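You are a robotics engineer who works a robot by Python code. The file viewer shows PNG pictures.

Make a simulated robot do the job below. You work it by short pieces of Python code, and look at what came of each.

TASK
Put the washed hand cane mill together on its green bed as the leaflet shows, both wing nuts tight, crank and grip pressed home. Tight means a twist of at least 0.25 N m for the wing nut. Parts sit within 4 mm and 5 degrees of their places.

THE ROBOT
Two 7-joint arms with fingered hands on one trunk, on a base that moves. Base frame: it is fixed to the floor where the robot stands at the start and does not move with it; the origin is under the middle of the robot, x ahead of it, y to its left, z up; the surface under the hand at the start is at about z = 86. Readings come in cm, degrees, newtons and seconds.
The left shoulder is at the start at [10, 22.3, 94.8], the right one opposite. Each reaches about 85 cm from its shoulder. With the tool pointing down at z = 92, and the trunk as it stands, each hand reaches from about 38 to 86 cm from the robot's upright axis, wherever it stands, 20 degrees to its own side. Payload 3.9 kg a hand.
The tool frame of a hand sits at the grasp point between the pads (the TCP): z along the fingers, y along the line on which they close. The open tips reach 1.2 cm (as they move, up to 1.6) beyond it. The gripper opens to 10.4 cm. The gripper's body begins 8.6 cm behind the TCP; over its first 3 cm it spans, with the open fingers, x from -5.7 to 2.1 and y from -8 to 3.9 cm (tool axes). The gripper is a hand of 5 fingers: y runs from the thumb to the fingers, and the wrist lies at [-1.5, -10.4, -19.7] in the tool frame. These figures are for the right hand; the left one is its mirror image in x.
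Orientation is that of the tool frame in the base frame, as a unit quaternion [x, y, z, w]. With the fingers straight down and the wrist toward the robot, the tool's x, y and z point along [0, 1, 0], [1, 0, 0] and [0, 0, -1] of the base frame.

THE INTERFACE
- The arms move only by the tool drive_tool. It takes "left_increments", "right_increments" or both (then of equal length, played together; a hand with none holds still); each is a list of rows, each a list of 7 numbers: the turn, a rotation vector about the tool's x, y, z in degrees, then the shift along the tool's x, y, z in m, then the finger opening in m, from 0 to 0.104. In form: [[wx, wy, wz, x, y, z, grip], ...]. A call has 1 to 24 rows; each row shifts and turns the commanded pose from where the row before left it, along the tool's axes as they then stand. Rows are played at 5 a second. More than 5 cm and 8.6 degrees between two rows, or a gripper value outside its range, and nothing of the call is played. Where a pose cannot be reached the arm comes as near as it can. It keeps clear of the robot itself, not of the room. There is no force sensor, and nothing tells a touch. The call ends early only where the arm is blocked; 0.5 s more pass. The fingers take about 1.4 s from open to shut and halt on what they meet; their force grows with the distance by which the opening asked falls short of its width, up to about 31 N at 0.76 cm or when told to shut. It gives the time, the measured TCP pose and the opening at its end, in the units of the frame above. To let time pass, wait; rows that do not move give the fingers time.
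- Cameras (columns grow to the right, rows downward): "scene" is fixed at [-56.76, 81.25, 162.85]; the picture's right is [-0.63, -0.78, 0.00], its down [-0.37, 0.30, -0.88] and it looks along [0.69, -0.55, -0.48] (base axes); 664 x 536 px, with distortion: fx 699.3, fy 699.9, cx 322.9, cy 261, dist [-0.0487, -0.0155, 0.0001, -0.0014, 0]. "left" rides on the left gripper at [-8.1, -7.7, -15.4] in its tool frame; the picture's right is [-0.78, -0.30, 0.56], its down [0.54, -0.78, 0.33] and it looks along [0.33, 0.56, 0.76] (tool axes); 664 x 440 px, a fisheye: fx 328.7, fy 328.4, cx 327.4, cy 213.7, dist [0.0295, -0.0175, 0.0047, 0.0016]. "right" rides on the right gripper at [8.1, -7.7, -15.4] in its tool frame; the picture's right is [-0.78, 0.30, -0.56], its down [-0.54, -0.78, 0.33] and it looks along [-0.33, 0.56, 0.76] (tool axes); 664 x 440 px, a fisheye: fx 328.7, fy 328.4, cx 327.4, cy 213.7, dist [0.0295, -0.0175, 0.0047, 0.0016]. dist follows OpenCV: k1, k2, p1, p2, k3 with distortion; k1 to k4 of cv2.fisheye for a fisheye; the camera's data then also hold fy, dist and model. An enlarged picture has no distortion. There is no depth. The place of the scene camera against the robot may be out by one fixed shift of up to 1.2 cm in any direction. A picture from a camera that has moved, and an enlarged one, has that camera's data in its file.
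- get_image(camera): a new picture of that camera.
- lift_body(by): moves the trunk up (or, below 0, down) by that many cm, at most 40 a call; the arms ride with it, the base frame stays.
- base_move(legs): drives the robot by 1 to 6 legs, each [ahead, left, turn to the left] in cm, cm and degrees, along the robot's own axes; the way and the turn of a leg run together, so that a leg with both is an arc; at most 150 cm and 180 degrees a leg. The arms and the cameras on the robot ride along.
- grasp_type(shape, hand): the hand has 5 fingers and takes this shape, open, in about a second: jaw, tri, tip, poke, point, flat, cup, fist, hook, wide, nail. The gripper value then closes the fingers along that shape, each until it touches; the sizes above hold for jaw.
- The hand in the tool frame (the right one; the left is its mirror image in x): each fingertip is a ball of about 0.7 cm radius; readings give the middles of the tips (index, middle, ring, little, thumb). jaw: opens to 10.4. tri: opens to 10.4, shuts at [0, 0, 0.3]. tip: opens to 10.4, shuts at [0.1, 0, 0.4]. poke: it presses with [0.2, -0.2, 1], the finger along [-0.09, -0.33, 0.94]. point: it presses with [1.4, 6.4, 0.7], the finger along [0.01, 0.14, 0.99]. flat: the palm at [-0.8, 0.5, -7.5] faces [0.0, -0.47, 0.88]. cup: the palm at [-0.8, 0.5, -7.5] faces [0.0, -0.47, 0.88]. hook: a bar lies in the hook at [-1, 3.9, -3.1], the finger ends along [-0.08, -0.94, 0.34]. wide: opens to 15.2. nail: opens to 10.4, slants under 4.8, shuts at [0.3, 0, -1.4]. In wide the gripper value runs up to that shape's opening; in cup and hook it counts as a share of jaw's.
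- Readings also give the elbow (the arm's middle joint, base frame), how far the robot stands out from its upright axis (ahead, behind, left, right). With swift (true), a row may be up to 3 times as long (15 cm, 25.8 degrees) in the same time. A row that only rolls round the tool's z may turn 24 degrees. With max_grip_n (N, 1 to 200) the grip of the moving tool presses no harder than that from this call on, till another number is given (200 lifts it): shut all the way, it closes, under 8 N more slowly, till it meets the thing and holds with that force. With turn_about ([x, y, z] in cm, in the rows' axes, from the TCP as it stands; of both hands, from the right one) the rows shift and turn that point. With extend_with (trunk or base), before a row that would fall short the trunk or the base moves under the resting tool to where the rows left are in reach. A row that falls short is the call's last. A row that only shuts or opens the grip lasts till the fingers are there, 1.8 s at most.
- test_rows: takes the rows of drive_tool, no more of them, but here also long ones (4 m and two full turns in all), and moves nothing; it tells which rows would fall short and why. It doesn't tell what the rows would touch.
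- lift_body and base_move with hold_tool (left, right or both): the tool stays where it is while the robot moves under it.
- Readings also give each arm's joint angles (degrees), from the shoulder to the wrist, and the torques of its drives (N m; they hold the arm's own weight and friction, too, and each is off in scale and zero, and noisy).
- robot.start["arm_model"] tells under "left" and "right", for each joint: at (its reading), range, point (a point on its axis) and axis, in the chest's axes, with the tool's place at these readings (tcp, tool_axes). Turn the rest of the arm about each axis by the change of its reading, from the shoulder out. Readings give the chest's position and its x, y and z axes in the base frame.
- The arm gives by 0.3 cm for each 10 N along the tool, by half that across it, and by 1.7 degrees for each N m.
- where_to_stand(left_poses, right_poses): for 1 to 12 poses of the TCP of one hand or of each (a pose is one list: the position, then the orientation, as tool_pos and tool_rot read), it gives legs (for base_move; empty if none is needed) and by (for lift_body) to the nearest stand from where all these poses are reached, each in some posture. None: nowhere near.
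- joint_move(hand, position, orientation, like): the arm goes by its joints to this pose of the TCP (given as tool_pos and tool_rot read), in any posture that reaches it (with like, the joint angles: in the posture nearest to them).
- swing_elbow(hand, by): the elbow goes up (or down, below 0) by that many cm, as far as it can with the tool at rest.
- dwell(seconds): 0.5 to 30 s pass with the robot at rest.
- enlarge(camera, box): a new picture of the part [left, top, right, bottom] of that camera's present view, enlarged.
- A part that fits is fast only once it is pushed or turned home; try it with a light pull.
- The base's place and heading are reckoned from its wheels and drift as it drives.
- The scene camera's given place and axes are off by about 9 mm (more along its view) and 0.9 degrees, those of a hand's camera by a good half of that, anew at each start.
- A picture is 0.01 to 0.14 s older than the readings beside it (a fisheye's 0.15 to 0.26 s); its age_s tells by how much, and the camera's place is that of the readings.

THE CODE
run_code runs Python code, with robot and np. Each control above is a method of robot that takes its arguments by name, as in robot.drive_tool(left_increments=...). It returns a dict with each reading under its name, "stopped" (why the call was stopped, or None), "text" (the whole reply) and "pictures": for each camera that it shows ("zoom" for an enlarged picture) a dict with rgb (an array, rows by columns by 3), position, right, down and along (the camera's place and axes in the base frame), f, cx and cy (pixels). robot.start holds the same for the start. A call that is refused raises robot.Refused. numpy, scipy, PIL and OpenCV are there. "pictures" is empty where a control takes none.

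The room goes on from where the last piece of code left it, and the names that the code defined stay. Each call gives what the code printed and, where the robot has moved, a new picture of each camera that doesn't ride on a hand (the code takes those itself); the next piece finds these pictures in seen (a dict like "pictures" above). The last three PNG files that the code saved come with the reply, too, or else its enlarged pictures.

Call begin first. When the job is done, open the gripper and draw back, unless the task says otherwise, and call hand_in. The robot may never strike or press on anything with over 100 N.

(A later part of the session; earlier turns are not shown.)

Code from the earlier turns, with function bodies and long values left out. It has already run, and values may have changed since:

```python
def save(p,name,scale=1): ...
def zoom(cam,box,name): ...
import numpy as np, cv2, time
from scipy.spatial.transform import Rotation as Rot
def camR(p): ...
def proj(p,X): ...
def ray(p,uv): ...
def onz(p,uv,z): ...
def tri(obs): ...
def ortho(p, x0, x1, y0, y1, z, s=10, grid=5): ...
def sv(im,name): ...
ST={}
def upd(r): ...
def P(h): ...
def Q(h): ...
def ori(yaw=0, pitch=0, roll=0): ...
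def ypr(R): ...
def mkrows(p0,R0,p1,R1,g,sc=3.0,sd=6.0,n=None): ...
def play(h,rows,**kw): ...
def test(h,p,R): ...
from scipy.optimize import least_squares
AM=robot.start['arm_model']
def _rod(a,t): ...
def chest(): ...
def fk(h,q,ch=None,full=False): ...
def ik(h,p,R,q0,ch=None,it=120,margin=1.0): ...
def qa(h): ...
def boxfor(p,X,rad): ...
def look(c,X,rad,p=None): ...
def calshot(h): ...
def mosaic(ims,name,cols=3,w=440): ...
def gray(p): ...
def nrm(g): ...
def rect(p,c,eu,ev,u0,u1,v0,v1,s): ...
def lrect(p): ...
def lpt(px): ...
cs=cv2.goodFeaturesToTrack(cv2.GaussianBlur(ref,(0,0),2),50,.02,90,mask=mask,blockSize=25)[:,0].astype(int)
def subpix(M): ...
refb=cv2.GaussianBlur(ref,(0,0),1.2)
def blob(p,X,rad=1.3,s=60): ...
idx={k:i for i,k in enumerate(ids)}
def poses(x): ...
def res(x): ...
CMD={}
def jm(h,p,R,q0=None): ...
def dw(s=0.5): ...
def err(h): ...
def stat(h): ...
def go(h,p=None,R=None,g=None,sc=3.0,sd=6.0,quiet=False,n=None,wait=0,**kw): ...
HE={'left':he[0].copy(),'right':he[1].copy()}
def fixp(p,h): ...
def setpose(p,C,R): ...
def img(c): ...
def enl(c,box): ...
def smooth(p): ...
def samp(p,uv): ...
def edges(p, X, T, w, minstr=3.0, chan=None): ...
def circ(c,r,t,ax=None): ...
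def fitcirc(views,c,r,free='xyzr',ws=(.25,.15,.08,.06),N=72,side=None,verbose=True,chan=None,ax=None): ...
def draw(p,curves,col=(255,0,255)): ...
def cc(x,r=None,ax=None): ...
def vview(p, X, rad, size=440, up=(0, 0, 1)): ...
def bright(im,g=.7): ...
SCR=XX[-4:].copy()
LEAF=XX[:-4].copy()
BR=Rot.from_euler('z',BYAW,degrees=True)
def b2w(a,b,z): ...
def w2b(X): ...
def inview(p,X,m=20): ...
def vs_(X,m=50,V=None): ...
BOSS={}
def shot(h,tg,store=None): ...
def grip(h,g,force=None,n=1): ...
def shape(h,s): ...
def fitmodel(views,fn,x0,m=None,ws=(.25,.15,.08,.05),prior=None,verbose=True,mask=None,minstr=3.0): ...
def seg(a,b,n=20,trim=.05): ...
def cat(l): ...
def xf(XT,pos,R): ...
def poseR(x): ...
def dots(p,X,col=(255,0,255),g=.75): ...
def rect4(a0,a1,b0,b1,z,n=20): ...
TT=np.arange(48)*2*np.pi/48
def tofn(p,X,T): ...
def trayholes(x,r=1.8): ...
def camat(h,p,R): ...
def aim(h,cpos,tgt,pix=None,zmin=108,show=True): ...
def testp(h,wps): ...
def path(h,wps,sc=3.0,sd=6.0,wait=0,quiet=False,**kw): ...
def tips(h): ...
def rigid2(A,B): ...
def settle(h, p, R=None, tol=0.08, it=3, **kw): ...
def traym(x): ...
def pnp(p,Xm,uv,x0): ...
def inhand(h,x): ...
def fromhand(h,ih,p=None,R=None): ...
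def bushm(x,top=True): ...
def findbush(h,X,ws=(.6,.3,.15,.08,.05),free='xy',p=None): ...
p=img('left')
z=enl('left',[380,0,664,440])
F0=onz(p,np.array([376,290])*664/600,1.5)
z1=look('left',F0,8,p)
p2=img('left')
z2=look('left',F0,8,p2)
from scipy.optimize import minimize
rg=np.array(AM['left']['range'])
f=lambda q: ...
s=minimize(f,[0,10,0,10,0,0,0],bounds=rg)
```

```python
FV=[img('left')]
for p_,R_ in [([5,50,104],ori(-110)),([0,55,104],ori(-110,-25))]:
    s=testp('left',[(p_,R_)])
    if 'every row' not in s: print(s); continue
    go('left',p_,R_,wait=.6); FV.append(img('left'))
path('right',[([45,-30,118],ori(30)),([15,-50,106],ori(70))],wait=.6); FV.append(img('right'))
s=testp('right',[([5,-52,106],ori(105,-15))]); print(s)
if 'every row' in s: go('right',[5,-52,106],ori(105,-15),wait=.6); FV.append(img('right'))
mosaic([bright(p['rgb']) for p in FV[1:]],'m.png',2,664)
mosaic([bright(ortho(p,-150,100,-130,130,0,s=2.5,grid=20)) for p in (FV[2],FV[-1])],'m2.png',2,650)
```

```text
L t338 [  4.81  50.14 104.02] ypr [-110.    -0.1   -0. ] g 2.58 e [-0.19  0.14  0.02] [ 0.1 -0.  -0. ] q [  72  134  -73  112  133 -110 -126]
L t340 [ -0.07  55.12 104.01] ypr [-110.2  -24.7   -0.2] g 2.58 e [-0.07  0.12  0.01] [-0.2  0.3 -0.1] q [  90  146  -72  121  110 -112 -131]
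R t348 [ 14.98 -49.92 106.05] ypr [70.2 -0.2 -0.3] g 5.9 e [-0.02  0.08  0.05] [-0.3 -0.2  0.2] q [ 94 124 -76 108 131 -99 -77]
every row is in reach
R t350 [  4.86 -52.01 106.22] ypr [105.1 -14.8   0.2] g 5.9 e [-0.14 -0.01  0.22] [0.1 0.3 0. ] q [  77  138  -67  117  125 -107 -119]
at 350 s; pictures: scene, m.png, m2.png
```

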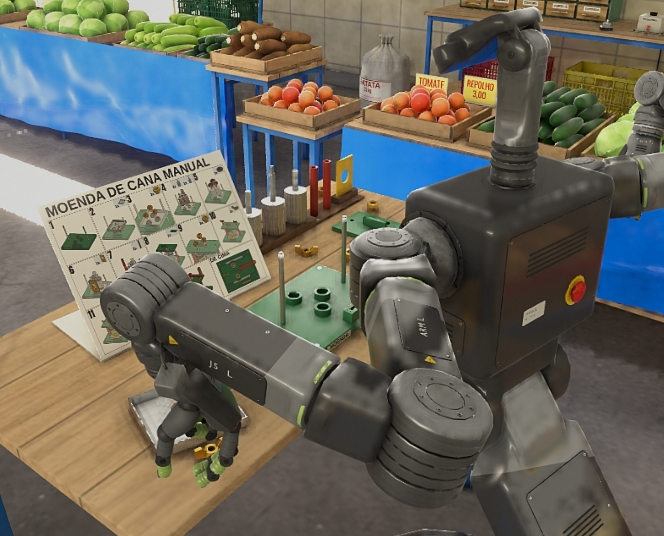

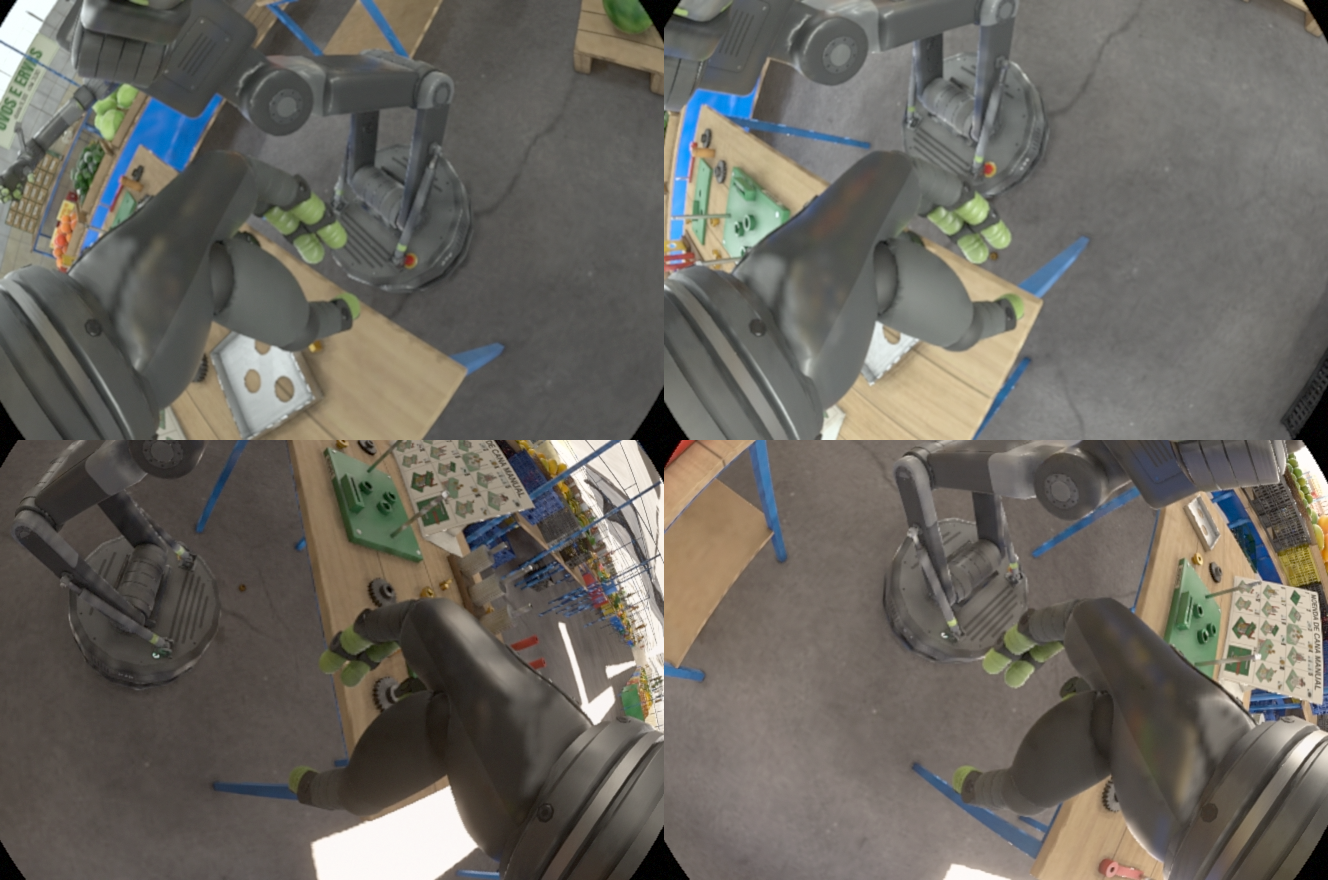

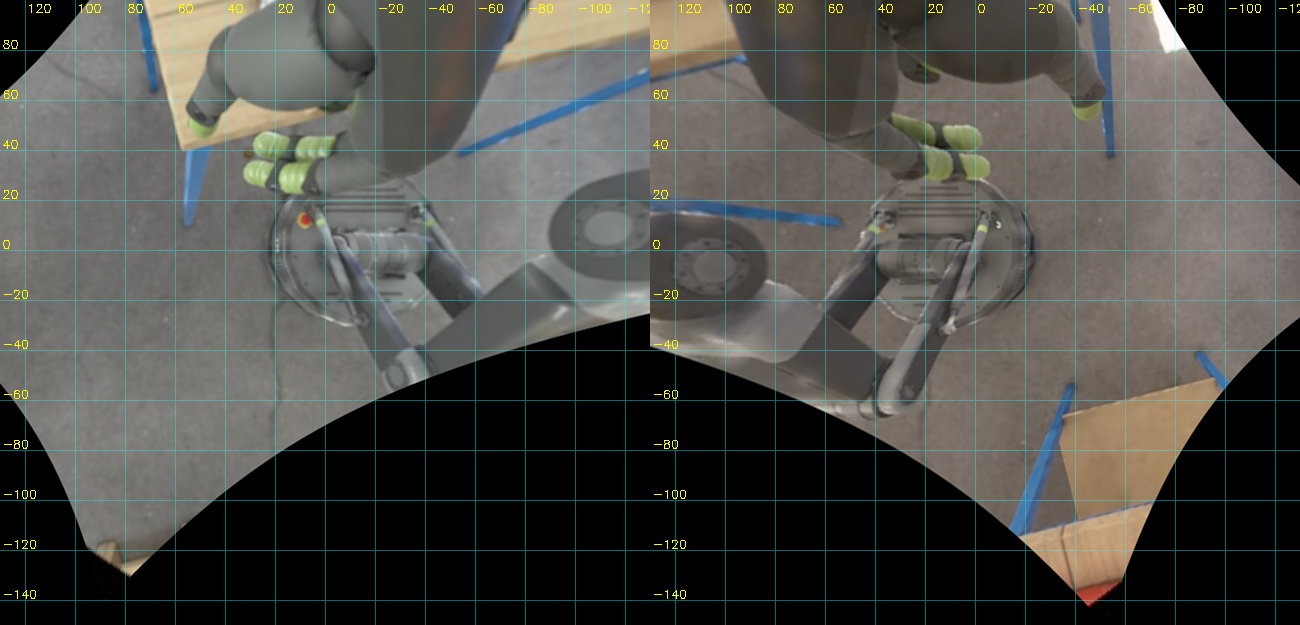

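```python
path('left',[([10,48,108],ori(-90)),([32,32,118],ori(-40))])
path('right',[([15,-50,108],ori(70)),([32,-32,118],ori(40))])
def pose2(): return np.array(ST['robot x, y, heading'],float)
def base_to(xy,hd,**kw):
    x,y,h=pose2(); d=Rot.from_euler('z',-h,degrees=True).apply([xy[0]-x,xy[1]-y,0]); legs=[]
    if np.hypot(*d[:2])>.3: legs.append([float(d[0]),float(d[1]),0.])
    if abs(hd-h)>.3: legs.append([0.,0.,float(hd-h)])
    r=upd(robot.base_move(legs=legs,**kw))
    for hh in ('left','right'): CMD[hh]=(P(hh),Q(hh))
    print('base',pose2(),ST['stands out']); return r
def ab(a,b): return BR.apply([a,b,0])[:2]
r=base_to(ab(-36,32),-76); stat('left'); stat('right')
```

```text
L t355 [ 32.07  31.98 117.99] ypr [-39.8  -0.2  -0.1] g 2.57 e [ 0.07 -0.02 -0.01] [0.1 0.2 0.2] q [ 25 124  -4 119 141 -57 -22]
R t360 [ 31.93 -31.97 118.22] ypr [39.9  0.1 -0.3] g 5.9 e [-0.07  0.03  0.22] [-0.1 -0.3 -0.1] q [ 27 118  -1 120 135 -62 -16]
base [-41.99  23.24 -76.7 ] [38.4, 37.2, 57.3, 59.0]
L t366 [ -3.49  -0.76 117.92] ypr [-116.5   -0.     0. ] g 2.57 e [0. 0. 0.] [0. 0. 0.] q [ 26 124  -5 120 141 -57 -22]
R t366 [-65.78 -15.48 118.08] ypr [-36.5   0.2  -0.2] g 5.9 e [0. 0. 0.] [0. 0. 0.] q [ 27 118  -1 120 135 -62 -16]
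at 366 s; pictures: scene
```

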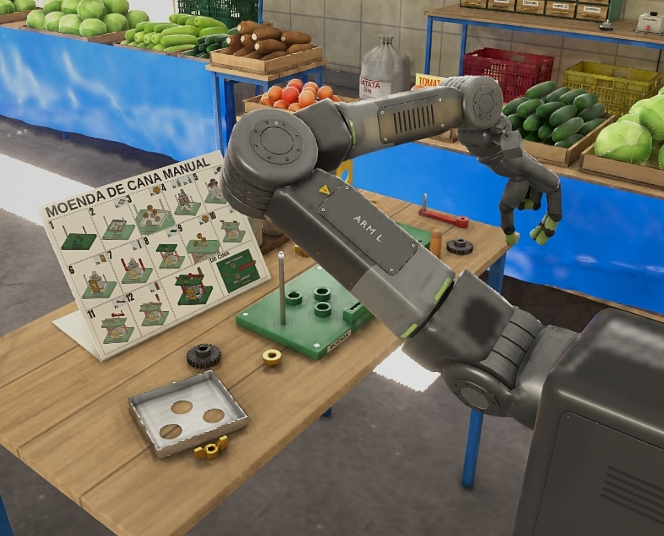

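```python
def rel(a,l,z):
    x,y,h=pose2(); return np.r_[np.array([x,y])+Rot.from_euler('z',h,degrees=True).apply([a,l,0])[:2],z]
def HD(): return pose2()[2]
for h,s in (('left',1),('right',-1)):
    r=upd(robot.swing_elbow(hand=h,by=-20)); stat(h); print(ST[h+'_elbow'])
print(ST['stands out'])
for R_,p_ in ((ori(HD()+0,20),rel(40,32,100)),(ori(HD()+40,10),rel(35,35,80)),(ori(HD()+90,0),rel(22,42,60)),(ori(HD()+90,-10),rel(14,45,45))):
    print(ik('left',p_,R_,qa('left')))
print(testp('left',[(rel(40,32,100),ori(HD()+0,20)),(rel(35,35,80),ori(HD()+40,10)),(rel(22,42,60),ori(HD()+90,0))]))
```

```text
L t369 [ -3.48  -0.77 117.96] ypr [-116.3    0.1    0. ] g 2.58 e [ 0.01 -0.01  0.04] [-0.1  0.   0.1] q [-28  94  70 120 116 -85   0]
[12.52, 31.21, 121.56]
R t372 [-65.59 -15.5  118.08] ypr [-36.5   0.1  -0.1] g 5.9 e [ 0.19 -0.02  0.  ] [ 0.2 -0.1  0. ] q [-42  94  86 120 115 -86   1]
[-94.25, 5.07, 120.49]
[38.4, 37.3, 61.6, 61.5]
(array([-12.34,  74.67,  15.16, 142.06,  37.6 , -63.45,  53.25]), 3.334836623669132e-14, 1.9361848218402997, array([ 10.85,  33.88, 109.05]))
(array([-65.  , 144.41,   8.47, 131.5 ,  19.46, -75.83, 166.08]), 3.6173673938200515, 1.0, array([  4.24,   5.98, 126.09]))
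(array([-20.7 ,   8.77,   9.08, 101.37, -25.98, -77.72,  90.24]), 3.4734246974426865e-14, 31.768501389491668, array([-17.3 ,  37.97,  86.85]))
(array([-18.26,   8.44,  18.61,  67.34, -17.46, -44.69,  87.6 ]), 3.404064110619472e-14, 31.439196194002847, array([-16.88,  36.79,  86.47]))
every row is in reach
at 372 s; pictures: scene
```

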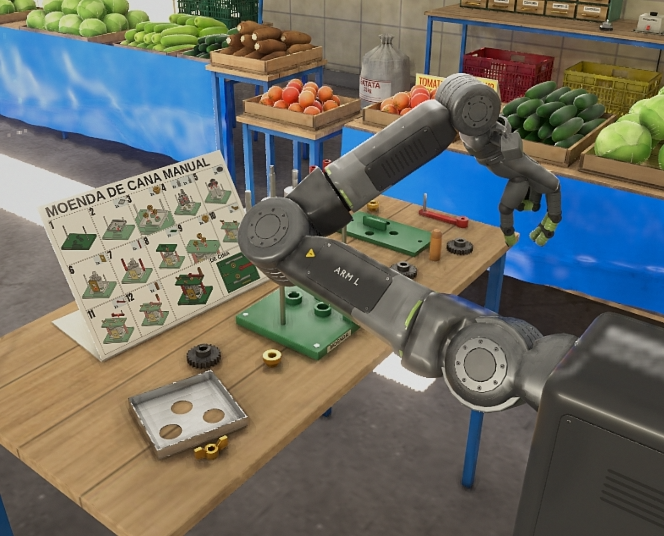

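```python
def jq(h,q):
    p,Rm=fk(h,q); R=Rot.from_matrix(Rm)
    r=upd(robot.joint_move(hand=h,position=[float(a) for a in p],orientation=[float(a) for a in R.as_quat()],like=[float(a) for a in q])); CMD[h]=(p,R); stat(h); print('elbow',ST[h+'_elbow'],ST['stands out']); return r
qR=[30,15,0,110,60,-45,30]
print(fk('right',qR)[0],ypr(Rot.from_matrix(fk('right',qR)[1])))
jq('right',qR)
r=base_to(ab(-55,34),-76)
qL=[20,20,0,85,40,-40,40]
print(fk('left',qL)[0],ypr(Rot.from_matrix(fk('left',qL)[1])))
jq('left',qL)
```

```text
[-41.66 -34.52 113.97] [-93.08  31.81  75.86]
R t378 [-41.64 -34.5  113.99] ypr [-93.   31.7  76. ] g 5.9 e [0.02 0.02 0.02] [ 0.1 -0.1  0.1] q [ 70  61 -74 110 136  15  -1]
elbow [-86.45, -6.94, 111.54] [61.3, 37.2, 61.6, 57.1]
base [-62.19  19.29 -75.8 ] [61.3, 37.2, 61.5, 57.2]
[-20.87 -34.18  84.72] [-43.51   5.54 -53.96]
L t384 [-20.92 -34.09  84.58] ypr [-43.5   5.3 -54. ] g 2.57 e [-0.05  0.09 -0.14] [0.1 0.2 0. ] q [ 20  20   0  86  40 -40  40]
elbow [-26.54, 14.41, 88.83] [65.3, 37.2, 40.2, 57.2]
at 384 s; pictures: scene
```

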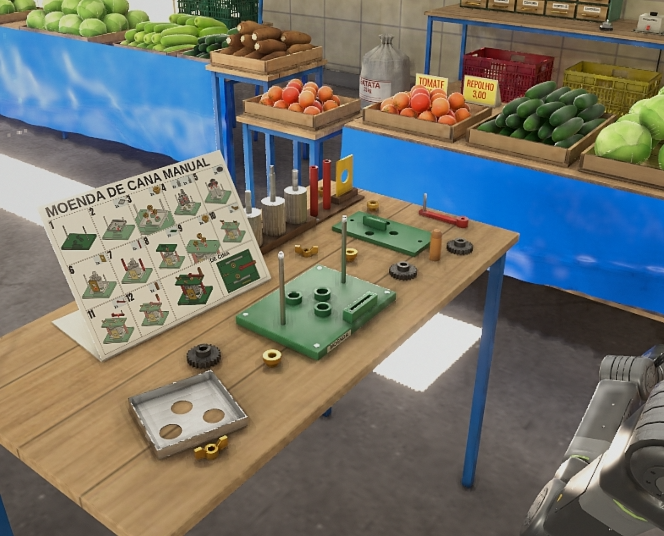

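```python
path('right',[(rel(42,-22,122),CMD['right'][1])])
print(ST['right_elbow'],ST['stands out'])
ps=img('scene')
SZ={k:look('scene',X,r,ps) for k,(X,r) in {'leafL':([58,35,98],13),'leafR':([61,15,98],13),'bed':([39,4,88],17)}.items()}
def leafobs(p,sr=50):
    g=lrect(p); out=[]
    for pi,(x,y) in enumerate(cs):
        T=refb[y-35:y+36,x-35:x+36]; W=g[y-35-sr:y+36+sr,x-35-sr:x+36+sr]
        M=cv2.matchTemplate(W,T,cv2.TM_CCOEFF_NORMED); o,sc=subpix(M)
        if sc>.85:
            X=lpt(np.array([x,y])+o-sr); r=X-p['position']; r/=np.linalg.norm(r); out.append((LEAF[idx[pi]],r))
    return out
def scrobs(p,rad=1.3):
    out=[]
    for X in SCR:
        B=blob(p,X,rad)
        if B is not None: r=B-p['position']; out.append((X,r/np.linalg.norm(r)))
    return out
def resect(C,obs,sp=1.0,sa=1.0):
    X=np.array([o[0] for o in obs]); r=np.array([o[1] for o in obs])
    def f(x):
        v=Rot.from_rotvec(x[3:]).inv().apply(X-C-x[:3]); v/=np.linalg.norm(v,axis=1,keepdims=True)
        return np.r_[(v-r).ravel()/2e-4,x[:3]/sp,x[3:]/np.radians(sa)]
    s=least_squares(f,np.zeros(6),loss='soft_l1',x_scale=[1,1,1,.01,.01,.01])
    return s.x,np.median(np.linalg.norm(f(s.x)[:-6].reshape(-1,3),axis=1))*.2
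ob=leafobs(SZ['leafL'],70)+leafobs(SZ['leafR'],70); print(len(ob))
xs,e=resect(SZ['bed']['position'],ob); print(xs[:3],np.degrees(xs[3:]),e)
Rs=camR(SZ['bed'])
def sche(xs): return np.r_[Rs@xs[:3],Rot.from_matrix(Rs@Rot.from_rotvec(xs[3:]).as_matrix().T@Rs.T).as_rotvec()]
HE['scene']=sche(xs); zb=fixp(SZ['bed'],'scene')
o2=[]
for X in SCR:
    B=blob(zb,X)
    if B is not None: o2.append((X,ray(SZ['bed'],proj(zb,B)))); print(B-X)
xs,e=resect(SZ['bed']['position'],ob+o2*5); print(xs[:3],np.degrees(xs[3:]),e); HE['scene']=sche(xs)
zb=fixp(SZ['bed'],'scene'); zb['rgb']=bright(zb['rgb'])
sv(draw(zb,[cc(np.r_[BOSS[k],1.7]) for k in BOSS]+[[b2w(0,10,104)],[b2w(0,-10,104)]]+[[s] for s in SCR]),'m.png')
```

```text
R t386 [-73.11 -27.13 122.09] ypr [-92.3  31.6  75.9] g 5.9 e [ 0.09 -0.31  0.09] [0.2 0.  0.1] q [ 71  94 -66 133 120   8  30]
[-114.8, 4.58, 118.55] [65.2, 37.2, 40.2, 62.0]
48
[ 0.95 -1.94 -0.6 ] [-0.14 -0.27 -0.09] 0.038552474774020025
[-0.04  0.02  0.  ]
[-0.01 -0.01  0.  ]
[-0.04  0.01  0.  ]
[-0.02  0.01  0.  ]
[ 1.07 -1.92 -0.55] [-0.15 -0.23 -0.11] 0.048639620738434974
at 386 s; pictures: scene, m.png
```

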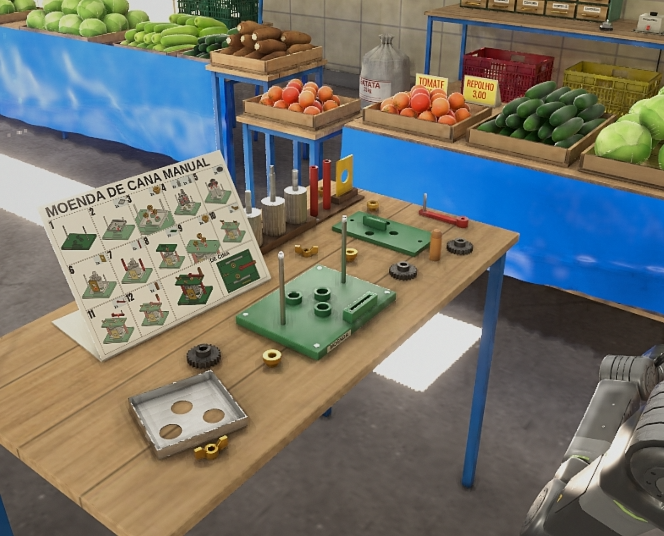

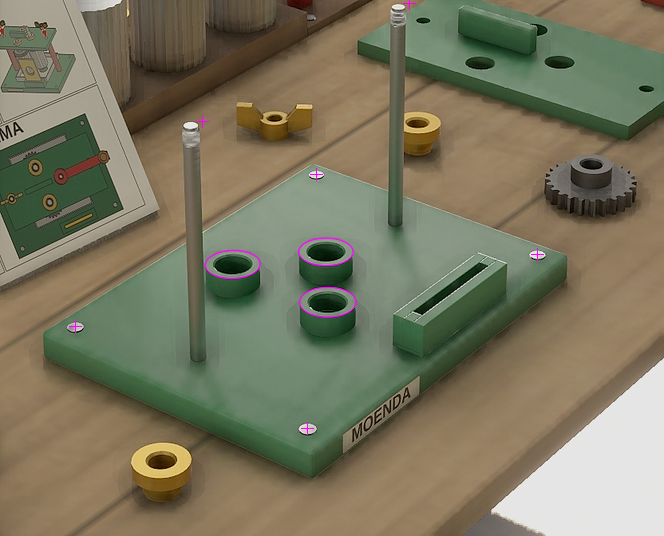

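```python
r=base_to(ab(-36,34),-76)
print(ST['trunk travel left (down, up)'])
r=upd(robot.lift_body(by=float(ST['trunk travel left (down, up)'][0])))
for hh in ('left','right'): CMD[hh]=(P(hh),Q(hh)); stat(hh)
print(ST['trunk travel left (down, up)'],ST['chest position'],ST['chest axes'],ST['stands out'],pose2())
SH=fk('left',qa('left'),full=True)[2][1]; print('shoulder',SH,BR.inv().apply(SH))
sv(bright(img('left')['rgb']),'m.png')
```

```text
base [-43.69  24.16 -76.  ] [65.2, 37.2, 40.3, 61.9]
[-29.3, 9.9]
L t393 [ -2.41 -29.46  55.66] ypr [-43.4   5.4 -53.7] g 2.57 e [0. 0. 0.] [0. 0. 0.] q [ 27  24  10 120  38 -53  52]
R t393 [-52.82 -28.81  81.3 ] ypr [-90.5  18.5  71.9] g 5.9 e [0. 0. 0.] [0. 0. 0.] q [ 69 114 -50 144  98  18  61]
[0.0, 39.1] [-40.6, 12.32, 84.46] [[0.2085, -0.8328, -0.5128], [0.9701, 0.2426, 0.0006], [0.1239, -0.4976, 0.8585]] [65.3, 46.6, 42.4, 60.4] [-43.69  24.17 -76.  ]
shoulder [-18.16  14.61  82.55] [-14.06  18.59  82.55]
at 393 s; pictures: scene, m.png
```

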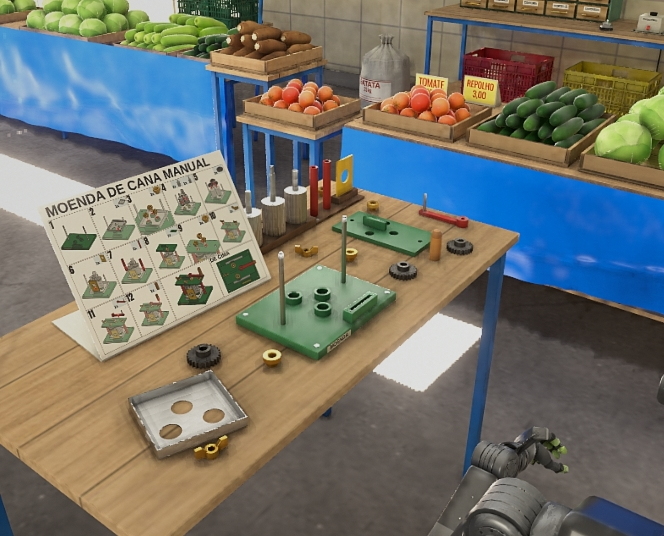

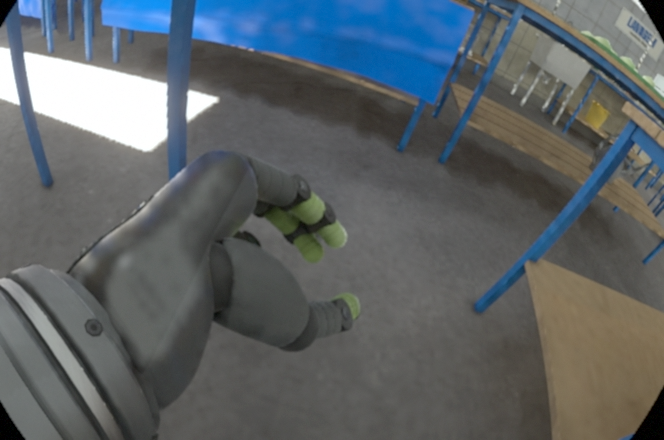

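```python
pr=img('right')
r=base_to(ab(-27,36),-76)
Rh=ori(14,-18)
S_=ab(-4.8,20.7)
print(ik('left',np.r_[ab(8,19),20],Rh,[25,20,0,60,0,-20,90]))
print(testp('left',[(np.r_[ab(3,-15),40],ori(-20,-5,-30)),(np.r_[ab(8,10),22],Rh)]))
mosaic([bright(pr['rgb']),bright(img('right')['rgb'])],'m.png',2,600)
```

```text
base [-34.84  28.17 -75.8 ] [65.3, 46.6, 42.4, 60.4]
(array([-19.99,   9.68,   7.85, 104.99,  -8.24, -55.76,  97.07]), 3.50143590143412e-14, 32.67829949958129, array([-9.6 , 43.13, 60.66]))
every row is in reach
at 394 s; pictures: scene, m.png
```

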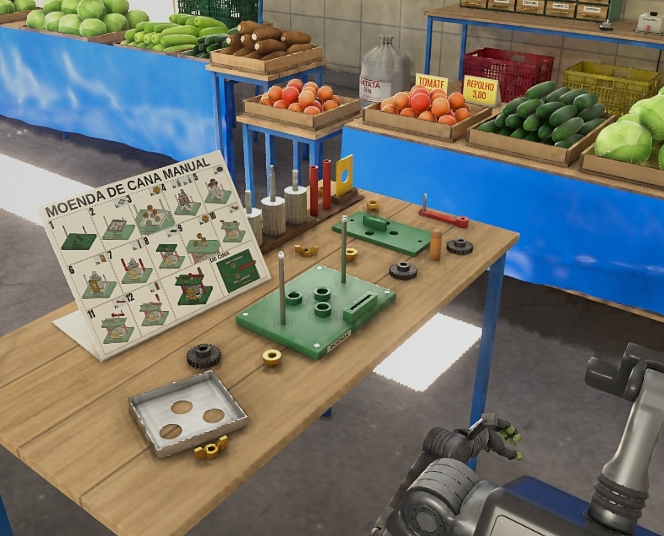

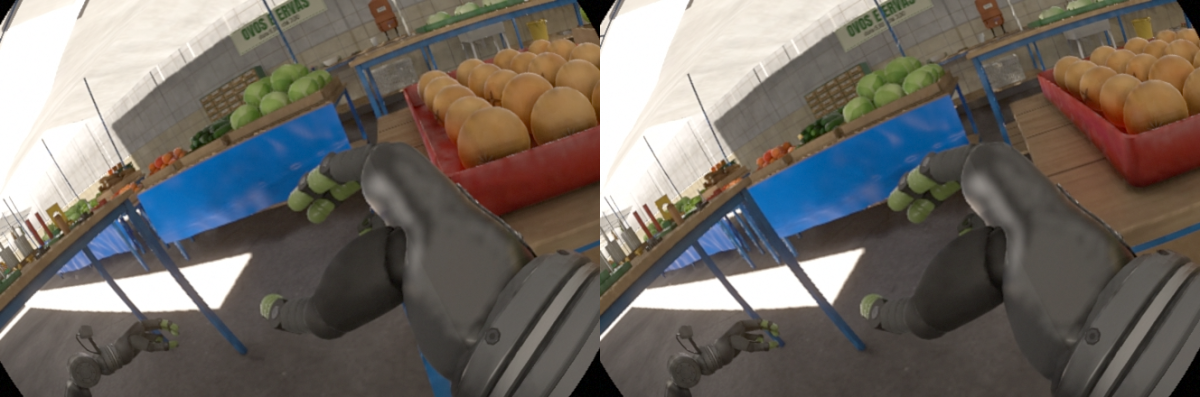

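```python
def toab(X): return BR.inv().apply(np.asarray(X,float))
for p_,R_ in [(np.r_[ab(3,-22),45],ori(-35,0,-45)),(np.r_[ab(3,-12),33],ori(-15,-8,-28)),(np.r_[ab(8,2),20],ori(5,-15,-10)),(np.r_[ab(12,18),12],ori(14,-10))]:
    path('left',[(p_,R_)]); print('  elbow ab',toab(ST['left_elbow']))
dw(); p=img('left')
sv(bright(draw(p,[[F0]])),'m.png')
```

```text
L t396 [  8.6  -20.53  45.07] ypr [-34.9  -0.  -45.1] g 2.57 e [0.35 0.08 0.07] [-0.   0.1  0.1] q [ 18  18  12 116  26 -50  53]
  elbow ab [ 6.03 25.43 51.78]
L t398 [  5.62 -10.54  33.02] ypr [-15.   -8.2 -27.9] g 2.57 e [-0.21  0.37  0.02] [ 0.2  0.2 -0.1] q [  7  12   2 116  -8 -58  82]
  elbow ab [ 2.82 31.87 52.58]
L t400 [ 7.1   3.84 19.87] ypr [  4.9 -15.   -9.8] g 2.57 e [-0.17 -0.04 -0.13] [ 0.2  0.  -0.2] q [  0  14   2  99 -11 -59  97]
  elbow ab [ 3.4  34.74 54.36]
L t402 [ 7.39 20.41 12.04] ypr [13.8 -9.8  0. ] g 2.57 e [0.12 0.03 0.04] [ 0.1 -0.2 -0.2] q [ -8  13   2  82 -22 -48 111]
  elbow ab [ 2.58 38.86 56.28]
at 402 s; pictures: scene, m.png
```

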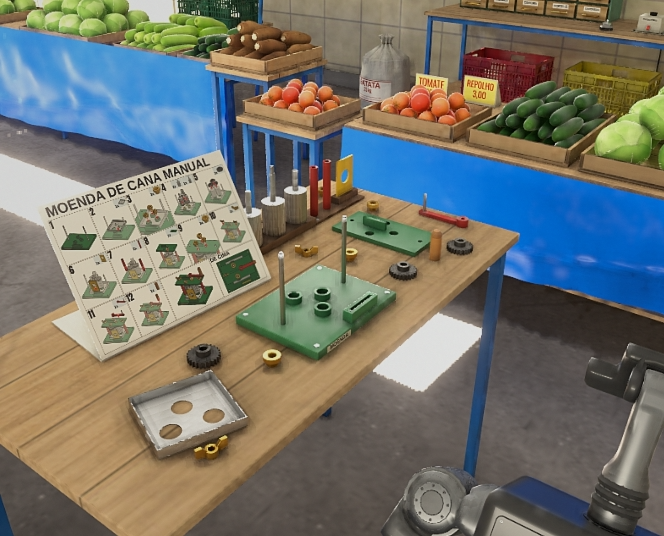

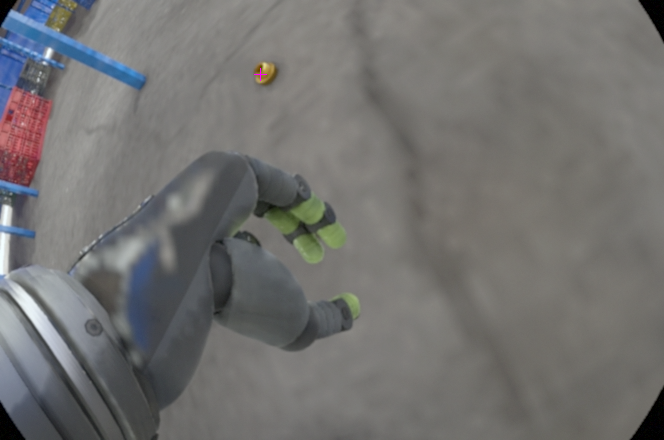

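```python
shape('left','flat'); dw(); FT=np.array(ST['left_fingertips']); print(FT, ST['left_grip_width'])
W=np.array([1.5,-10.4,-19.7]); print(np.linalg.norm(FT-W,axis=1))
def shoulder(h='left'): return fk(h,qa(h),full=True)[2][1]
SH=shoulder(); print(toab(SH))
def rake(X,SH=None,tip=None):
    # tool pose that puts the middle fingertip at X with the hand in line with the arm
    if SH is None: SH=shoulder()
    tip=FT[1] if tip is None else tip
    d=toab(X-SH); ang=np.degrees(np.arctan2(d[0],-d[2])); v=tip-W
    R_=ori(14,ang-np.degrees(np.arctan2(v[1],v[2]))); return np.asarray(X)-R_.apply(tip),R_
sa=toab(SH)
for hz,zz in ((30,6),(36,4),(39,3.5),(39,2),(39,1.2),(41,2),(42,3.5)):
    X=np.r_[ab(sa[0]+hz,sa[1]),zz]; p_,R_=rake(X); print(hz,zz,round(np.linalg.norm(X-SH),1),ypr(R_),testp('left',[(p_,R_)])[:150])
```

```text
[[-1.12  9.62 -2.52]
 [ 1.02 10.59 -1.85]
 [ 3.34  9.59 -2.12]
 [ 5.55  7.56 -3.59]
 [-4.    5.7  -4.72]] 9.62
[26.51 27.56 26.68 24.46 22.67]
[-4.59 20.56 82.52]
30 6 82.2 [ 14.   -28.21  -0.  ] every row is in reach
36 4 86.4 [ 14.   -24.99   0.  ] every row is in reach
39 3.5 88.1 [ 14.   -23.35  -0.  ] every row is in reach
39 2 89.5 [ 14.   -23.78   0.  ] every row is in reach
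39 1.2 90.2 [ 14. -24.   0.] every row is in reach
41 2 90.4 [ 14.   -22.64  -0.  ] every row is in reach
42 3.5 89.5 [ 14.   -21.63   0.  ] every row is in reach
at 404 s; pictures: scene
```

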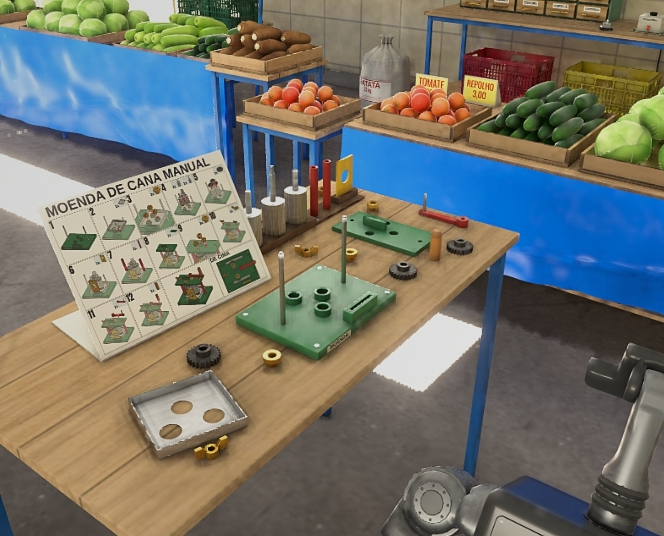

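```python
p_,R_=rake(np.r_[ab(sa[0]+30,sa[1]),6]); path('left',[(p_,R_)],sc=2); print(toab(ST['left_elbow']))
p_,R_=rake(np.r_[ab(sa[0]+39.5,sa[1]),4.2]); path('left',[(p_,R_)],sc=1.5,wait=.5); print(toab(ST['left_elbow']),toab(tips('left')))
def side(dl,da=0):
    r=upd(robot.base_move(legs=[[float(da),float(dl),0.]]))
    for hh in ('left','right'): CMD[hh]=(P(hh),Q(hh))
    print('base',pose2(),'shoulder',toab(shoulder()),'tip',toab(tips('left')[1])); return r
side(6); dw()
p=img('left'); z=look('left',F0,5,p)
SH=shoulder(); zs=look('scene',SH+[5,0,-3],22)
edge=np.array([np.r_[ab(20.8,b),86] for b in (-10,50)])
zs['rgb']=bright(zs['rgb'])
mosaic([bright(p['rgb']),bright(draw(z,[[F0]])),draw(zs,[edge,[SH],[fk('left',qa('left'),full=True)[2][3]]])],'m.png',3,520)
```

```text
L t405 [10.21 22.82  9.3 ] ypr [ 14.  -28.1   0.1] g 9.62 e [ 0.21  0.16 -0.08] [ 0.1 -0.1 -0. ] q [ -5  29  -5  68  22 -32  92]
[11.29 35.59 57.88]
L t408 [18.96 24.8   6.69] ypr [ 14.1 -22.8   0. ] g 9.62 e [ 0.01 -0.1   0.08] [ 0.  -0.   0.1] q [  7  32 -10  44  34 -21  80]
[12.57 29.84 56.03] [[34.26 18.34  5.28]
 [34.98 20.64  4.39]
 [33.85 22.58  4.91]
 [32.81 24.94  7.1 ]
 [31.5  15.45  8.83]]
base [-28.57  30.12 -75.9 ] shoulder [ 1.78 20.65 82.51] tip [41.29 20.9   4.4 ]
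at 410 s; pictures: scene, m.png
```

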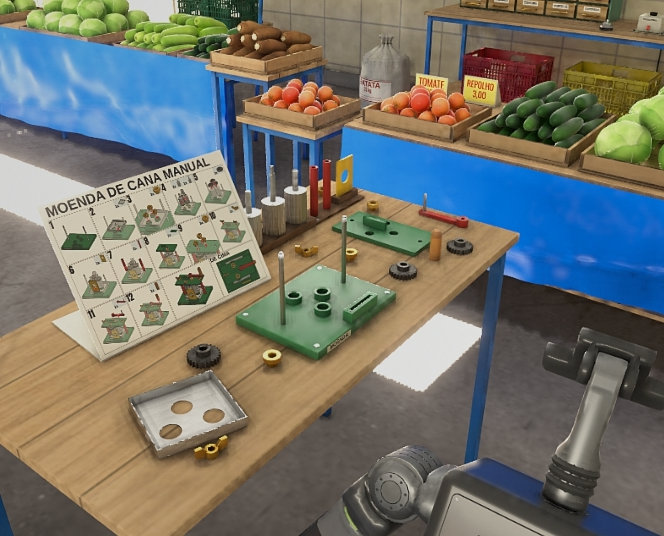

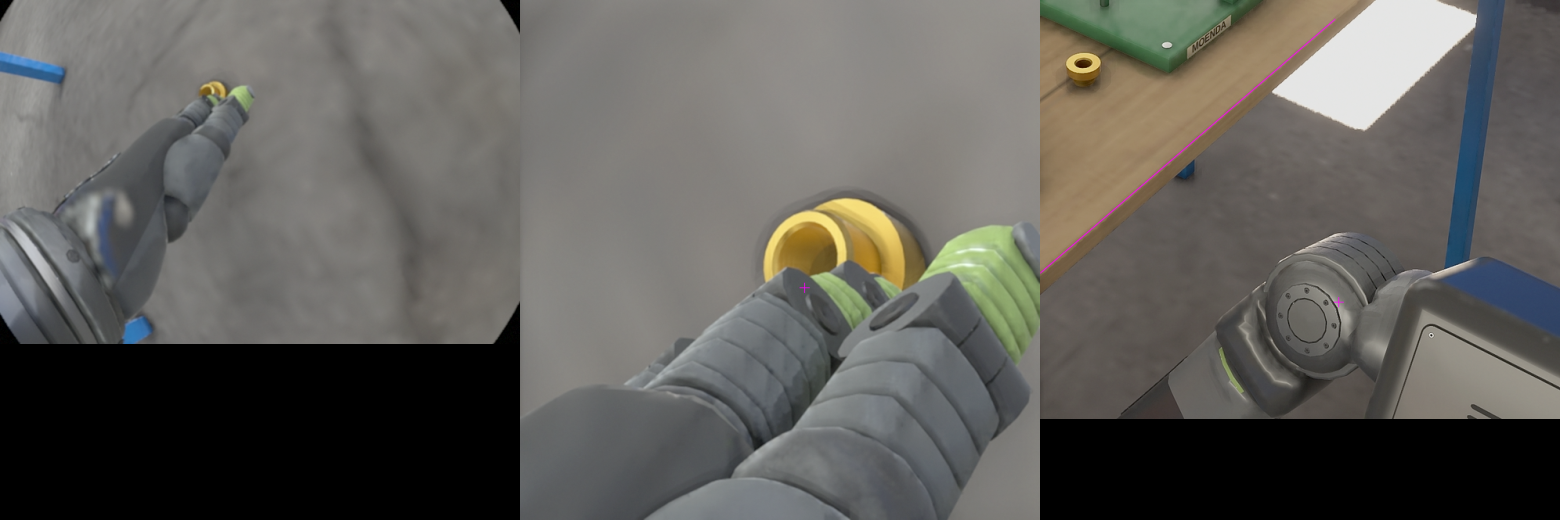

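```python
k=z['rgb'].shape[1]/520
Bf=onz(z,np.array([806-520,252])*k,2.1); print(Bf,toab(Bf))
xb=fitcirc([z],Bf,.92,free='xyr',side=1.2,ws=(.15,.1,.05)); print(toab(xb[:3]))
Bab=toab(xb[:3])
side(6.0); dw()
SH=shoulder(); zs=look('scene',SH+[5,0,-3],22); zs['rgb']=bright(zs['rgb']); p=img('left')
print(toab(ST['left_elbow']))
mosaic([bright(p['rgb']),draw(zs,[edge,[SH]])],'m.png',2,600)
```

```text
[38.14 30.36  2.1 ] [44.38 20.18  2.1 ]
circle [37.975, 30.45, 2.1, 1.025] inl 0.39 med 0.002
[44.23 20.31  2.1 ]
base [-23.06  30.81 -75.9 ] shoulder [ 7.49 20.58 82.57] tip [47.09 20.87  4.34]
[24.79 29.46 56.37]
at 412 s; pictures: scene, m.png
```

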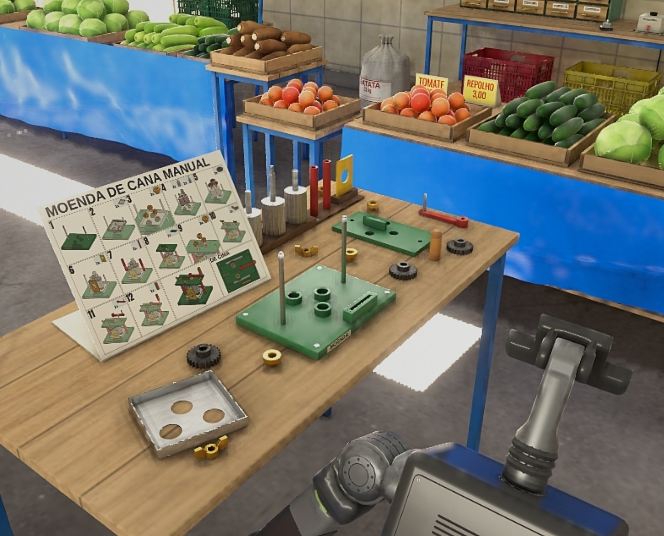

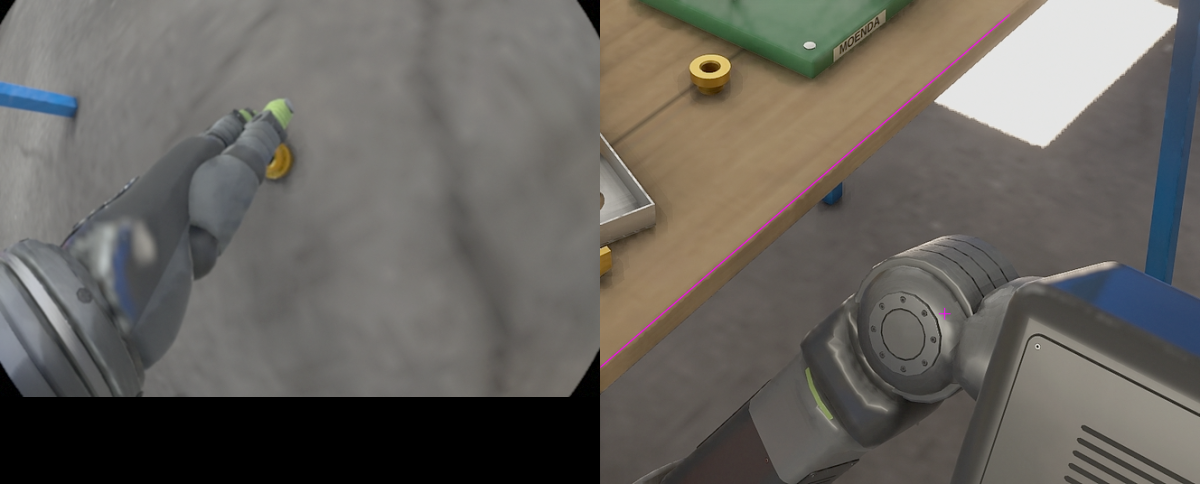

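```python
for a_,b_,z_ in ((47.3,21.4,3.6),(47.0,21.4,1.6),(45.5,21.4,1.1),(42,21.4,1.1),(38,21.4,1.1)):
    p_,R_=rake(np.r_[ab(a_,b_),z_]); path('left',[(p_,R_)],sc=.6,sd=2,wait=.5); print('  tips',toab(tips('left')[:2]).round(1).tolist(),'elbow',toab(ST['left_elbow']))
p=img('left'); sv(bright(p['rgb']),'m.png')
```

```text
L t413 [30.72 28.54  6.11] ypr [ 14.1 -22.8   0. ] g 9.62 e [-0.05 -0.19  0.1 ] [ 0.  -0.   0.1] q [  8  32 -12  40  38 -18  77]
  tips [[46.6, 19.1, 4.7], [47.3, 21.4, 3.8]] elbow [24.83 29.45 56.14]
L t415 [30.54 28.51  4.15] ypr [ 14.2 -23.6   0.2] g 9.62 e [ 0.03 -0.15  0.  ] [0.2 0.  0.1] q [ 17  31 -19  25  58 -13  58]
  tips [[46.4, 19.1, 2.6], [47.1, 21.4, 1.7]] elbow [23.6  25.26 54.32]
L t416 [29.21 28.31  3.82] ypr [ 14.  -24.1  -0.1] g 0.0 e [ 0.12  0.   -0.01] [ 0.  -0.5  0.1] q [ 16  30 -19  28  53 -13  64]
  tips [[45.0, 19.1, 2.2], [45.9, 21.4, 1.3]] elbow [23.36 25.99 54.18]
L t419 [25.85 27.48  4.04] ypr [ 13.9 -26.4   0. ] g 0.0 e [ 0.05 -0.   -0.16] [ 0.1 -0.2 -0.1] q [ 10  29 -14  38  39 -17  76]
  tips [[41.5, 19.2, 1.9], [42.1, 21.3, 1.0]] elbow [22.78 28.86 54.78]
L t422 [21.97 26.47  4.62] ypr [ 14.1 -29.   -0.1] g 9.6 e [-0.09 -0.07 -0.01] [-0.1 -0.1  0.1] q [  5  27 -10  47  31 -22  81]
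  tips [[37.3, 19.3, 2.2], [37.7, 21.5, 1.0]] elbow [21.76 31.24 55.13]
at 422 s; pictures: scene, m.png
```

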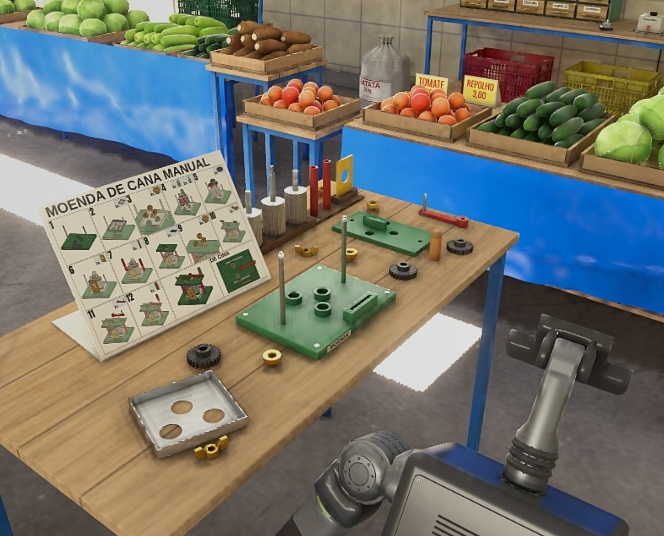

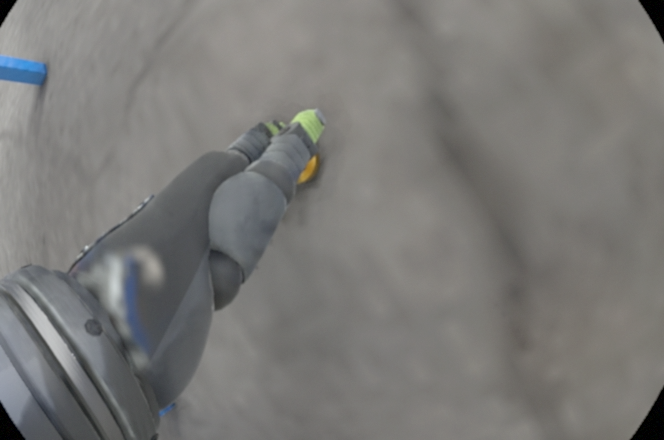

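```python
ims=[]
for i in range(3):
    side(-8); dw(); p=img('left'); ims.append(bright(look('left',tips('left')[1],6,p)['rgb']))
mosaic(ims,'m.png',3,400)
```

```text
base [-30.42  28.95 -76.1 ] shoulder [-0.65 20.58 82.66] tip [30.07 21.38  1.11]
base [-38.59  27.23 -76.  ] shoulder [-8.86 20.58 82.67] tip [21.73 21.33  1.21]
base [-46.86  25.06 -75.8 ] shoulder [-16.79  20.64  82.49] tip [13.74 21.66  1.23]
at 435 s; pictures: scene, m.png
```

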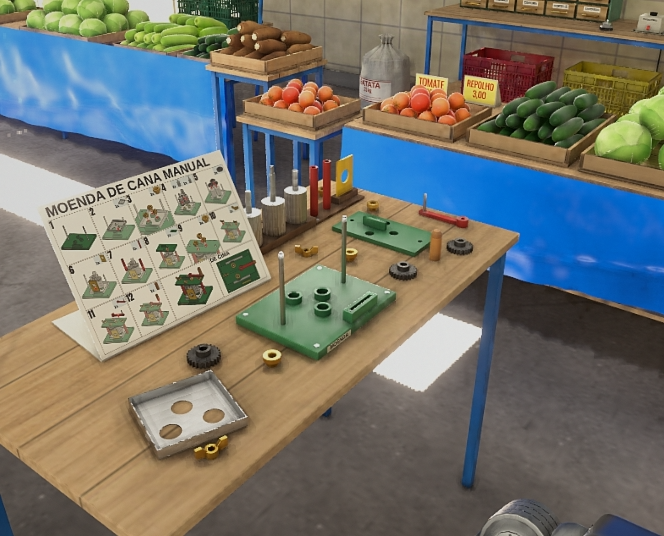

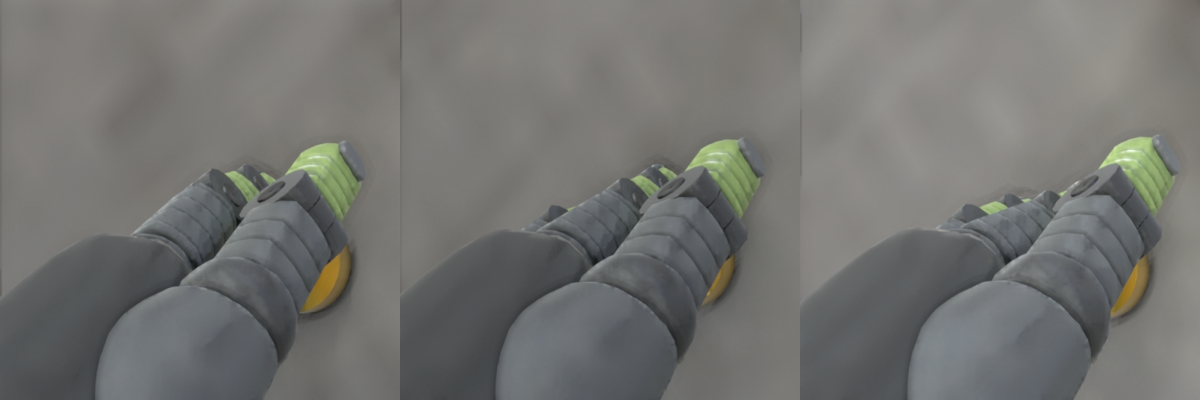

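```python
go('left',CMD['left'][0]+np.r_[ab(1,0),0],sc=1,quiet=True)
go('left',CMD['left'][0]+[0,0,7],sc=2,quiet=True)
side(8)
shape('left','tri'); grip('left',.04)
Rg=ori(14,0)
path('left',[(np.r_[ab(11.5,20.5),8],Rg)],wait=.6); print(toab(ST['left_elbow']))
p=img('left'); z=look('left',np.r_[ab(11.5,20.5),1.5],5,p)
mosaic([bright(p['rgb']),bright(draw(z,[[np.r_[ab(11.5,20.5),2.1]]]))],'m.png',2,520)
```

```text
base [-39.39  27.02 -76.2 ] shoulder [-8.86 20.51 82.48] tip [22.7  21.37  8.1 ]
L t443 [ 6.12 22.65  8.09] ypr [14.1  0.2  0.1] g 4.01 e [-0.06 -0.03  0.09] [ 0.2 -0.1  0.1] q [ -2   9   5  64 -43 -41 126]
[-3.26 36.17 54.22]
at 443 s; pictures: scene, m.png
```

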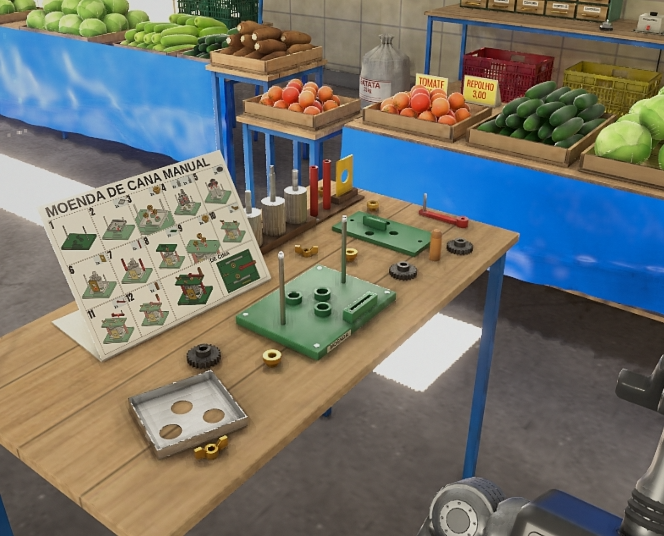

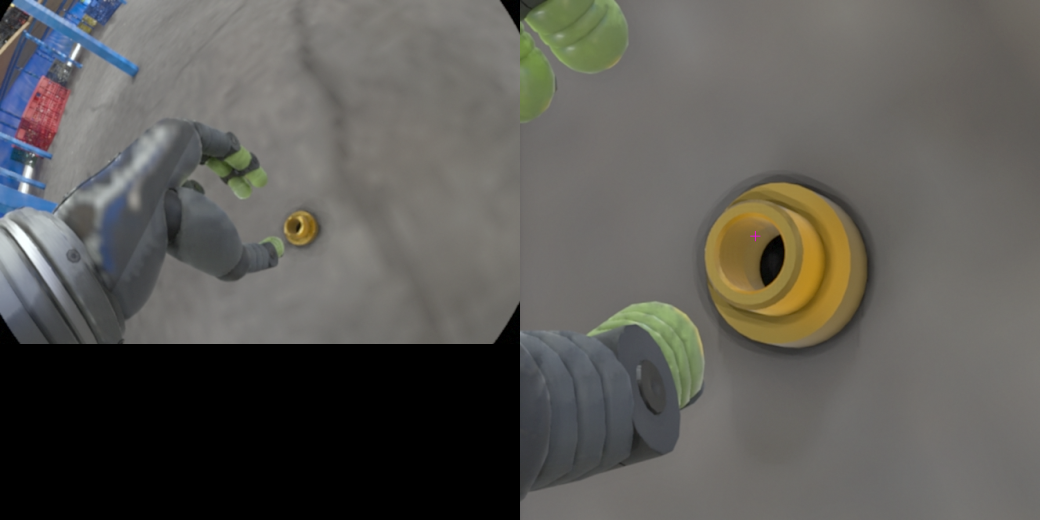

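```python
k=z['rgb'].shape[1]/520
Bf=onz(z,np.array([748-520,254])*k,2.1)
xb=fitcirc([z],Bf,.92,free='xyr',side=1.2,ws=(.1,.05)); z_a=z
go('left',np.r_[xb[:2],4.5]-Rg.apply([0,.12,0]),wait=.6)
z=look('left',xb[:3],3.5)
def bushdown(x):
    return xf(cat([circ([0,0,2.1],x[3],TT),circ([0,0,2.1],x[4],TT),circ([0,0,1.0],1.645,TT)]),x[:3],Rot.identity())
x1=fitmodel([z_a,z],bushdown,[xb[0],xb[1],0,.92,.76],ws=(.1,.06,.04))
x1=fitmodel([z],bushdown,x1,[1,1,0,0,0],ws=(.1,.06,.04))
sv(dots(z,bushdown(x1)[0]),'m.png'); print(Q('left').inv().apply(x1[:3]-P('left')))
```

```text
circle [5.878, 22.858, 2.1, 1.017] inl 0.36 med 0.003
L t445 [ 5.89 22.79  4.8 ] ypr [14.1  0.2  0.1] g 4.01 e [ 0.13 -0.04  0.3 ] [ 0.2 -0.1  0.1] q [  5  10   0  50 -49 -38 138]
fit [5.874, 22.85, -0.06, 0.975, 0.729] inl 0.51 med 0.005
fit [5.887, 22.863, -0.06, 0.975, 0.729] inl 0.29 med 0.011
[ 0.06 -0.    4.86]
at 445 s; pictures: scene, m.png
```

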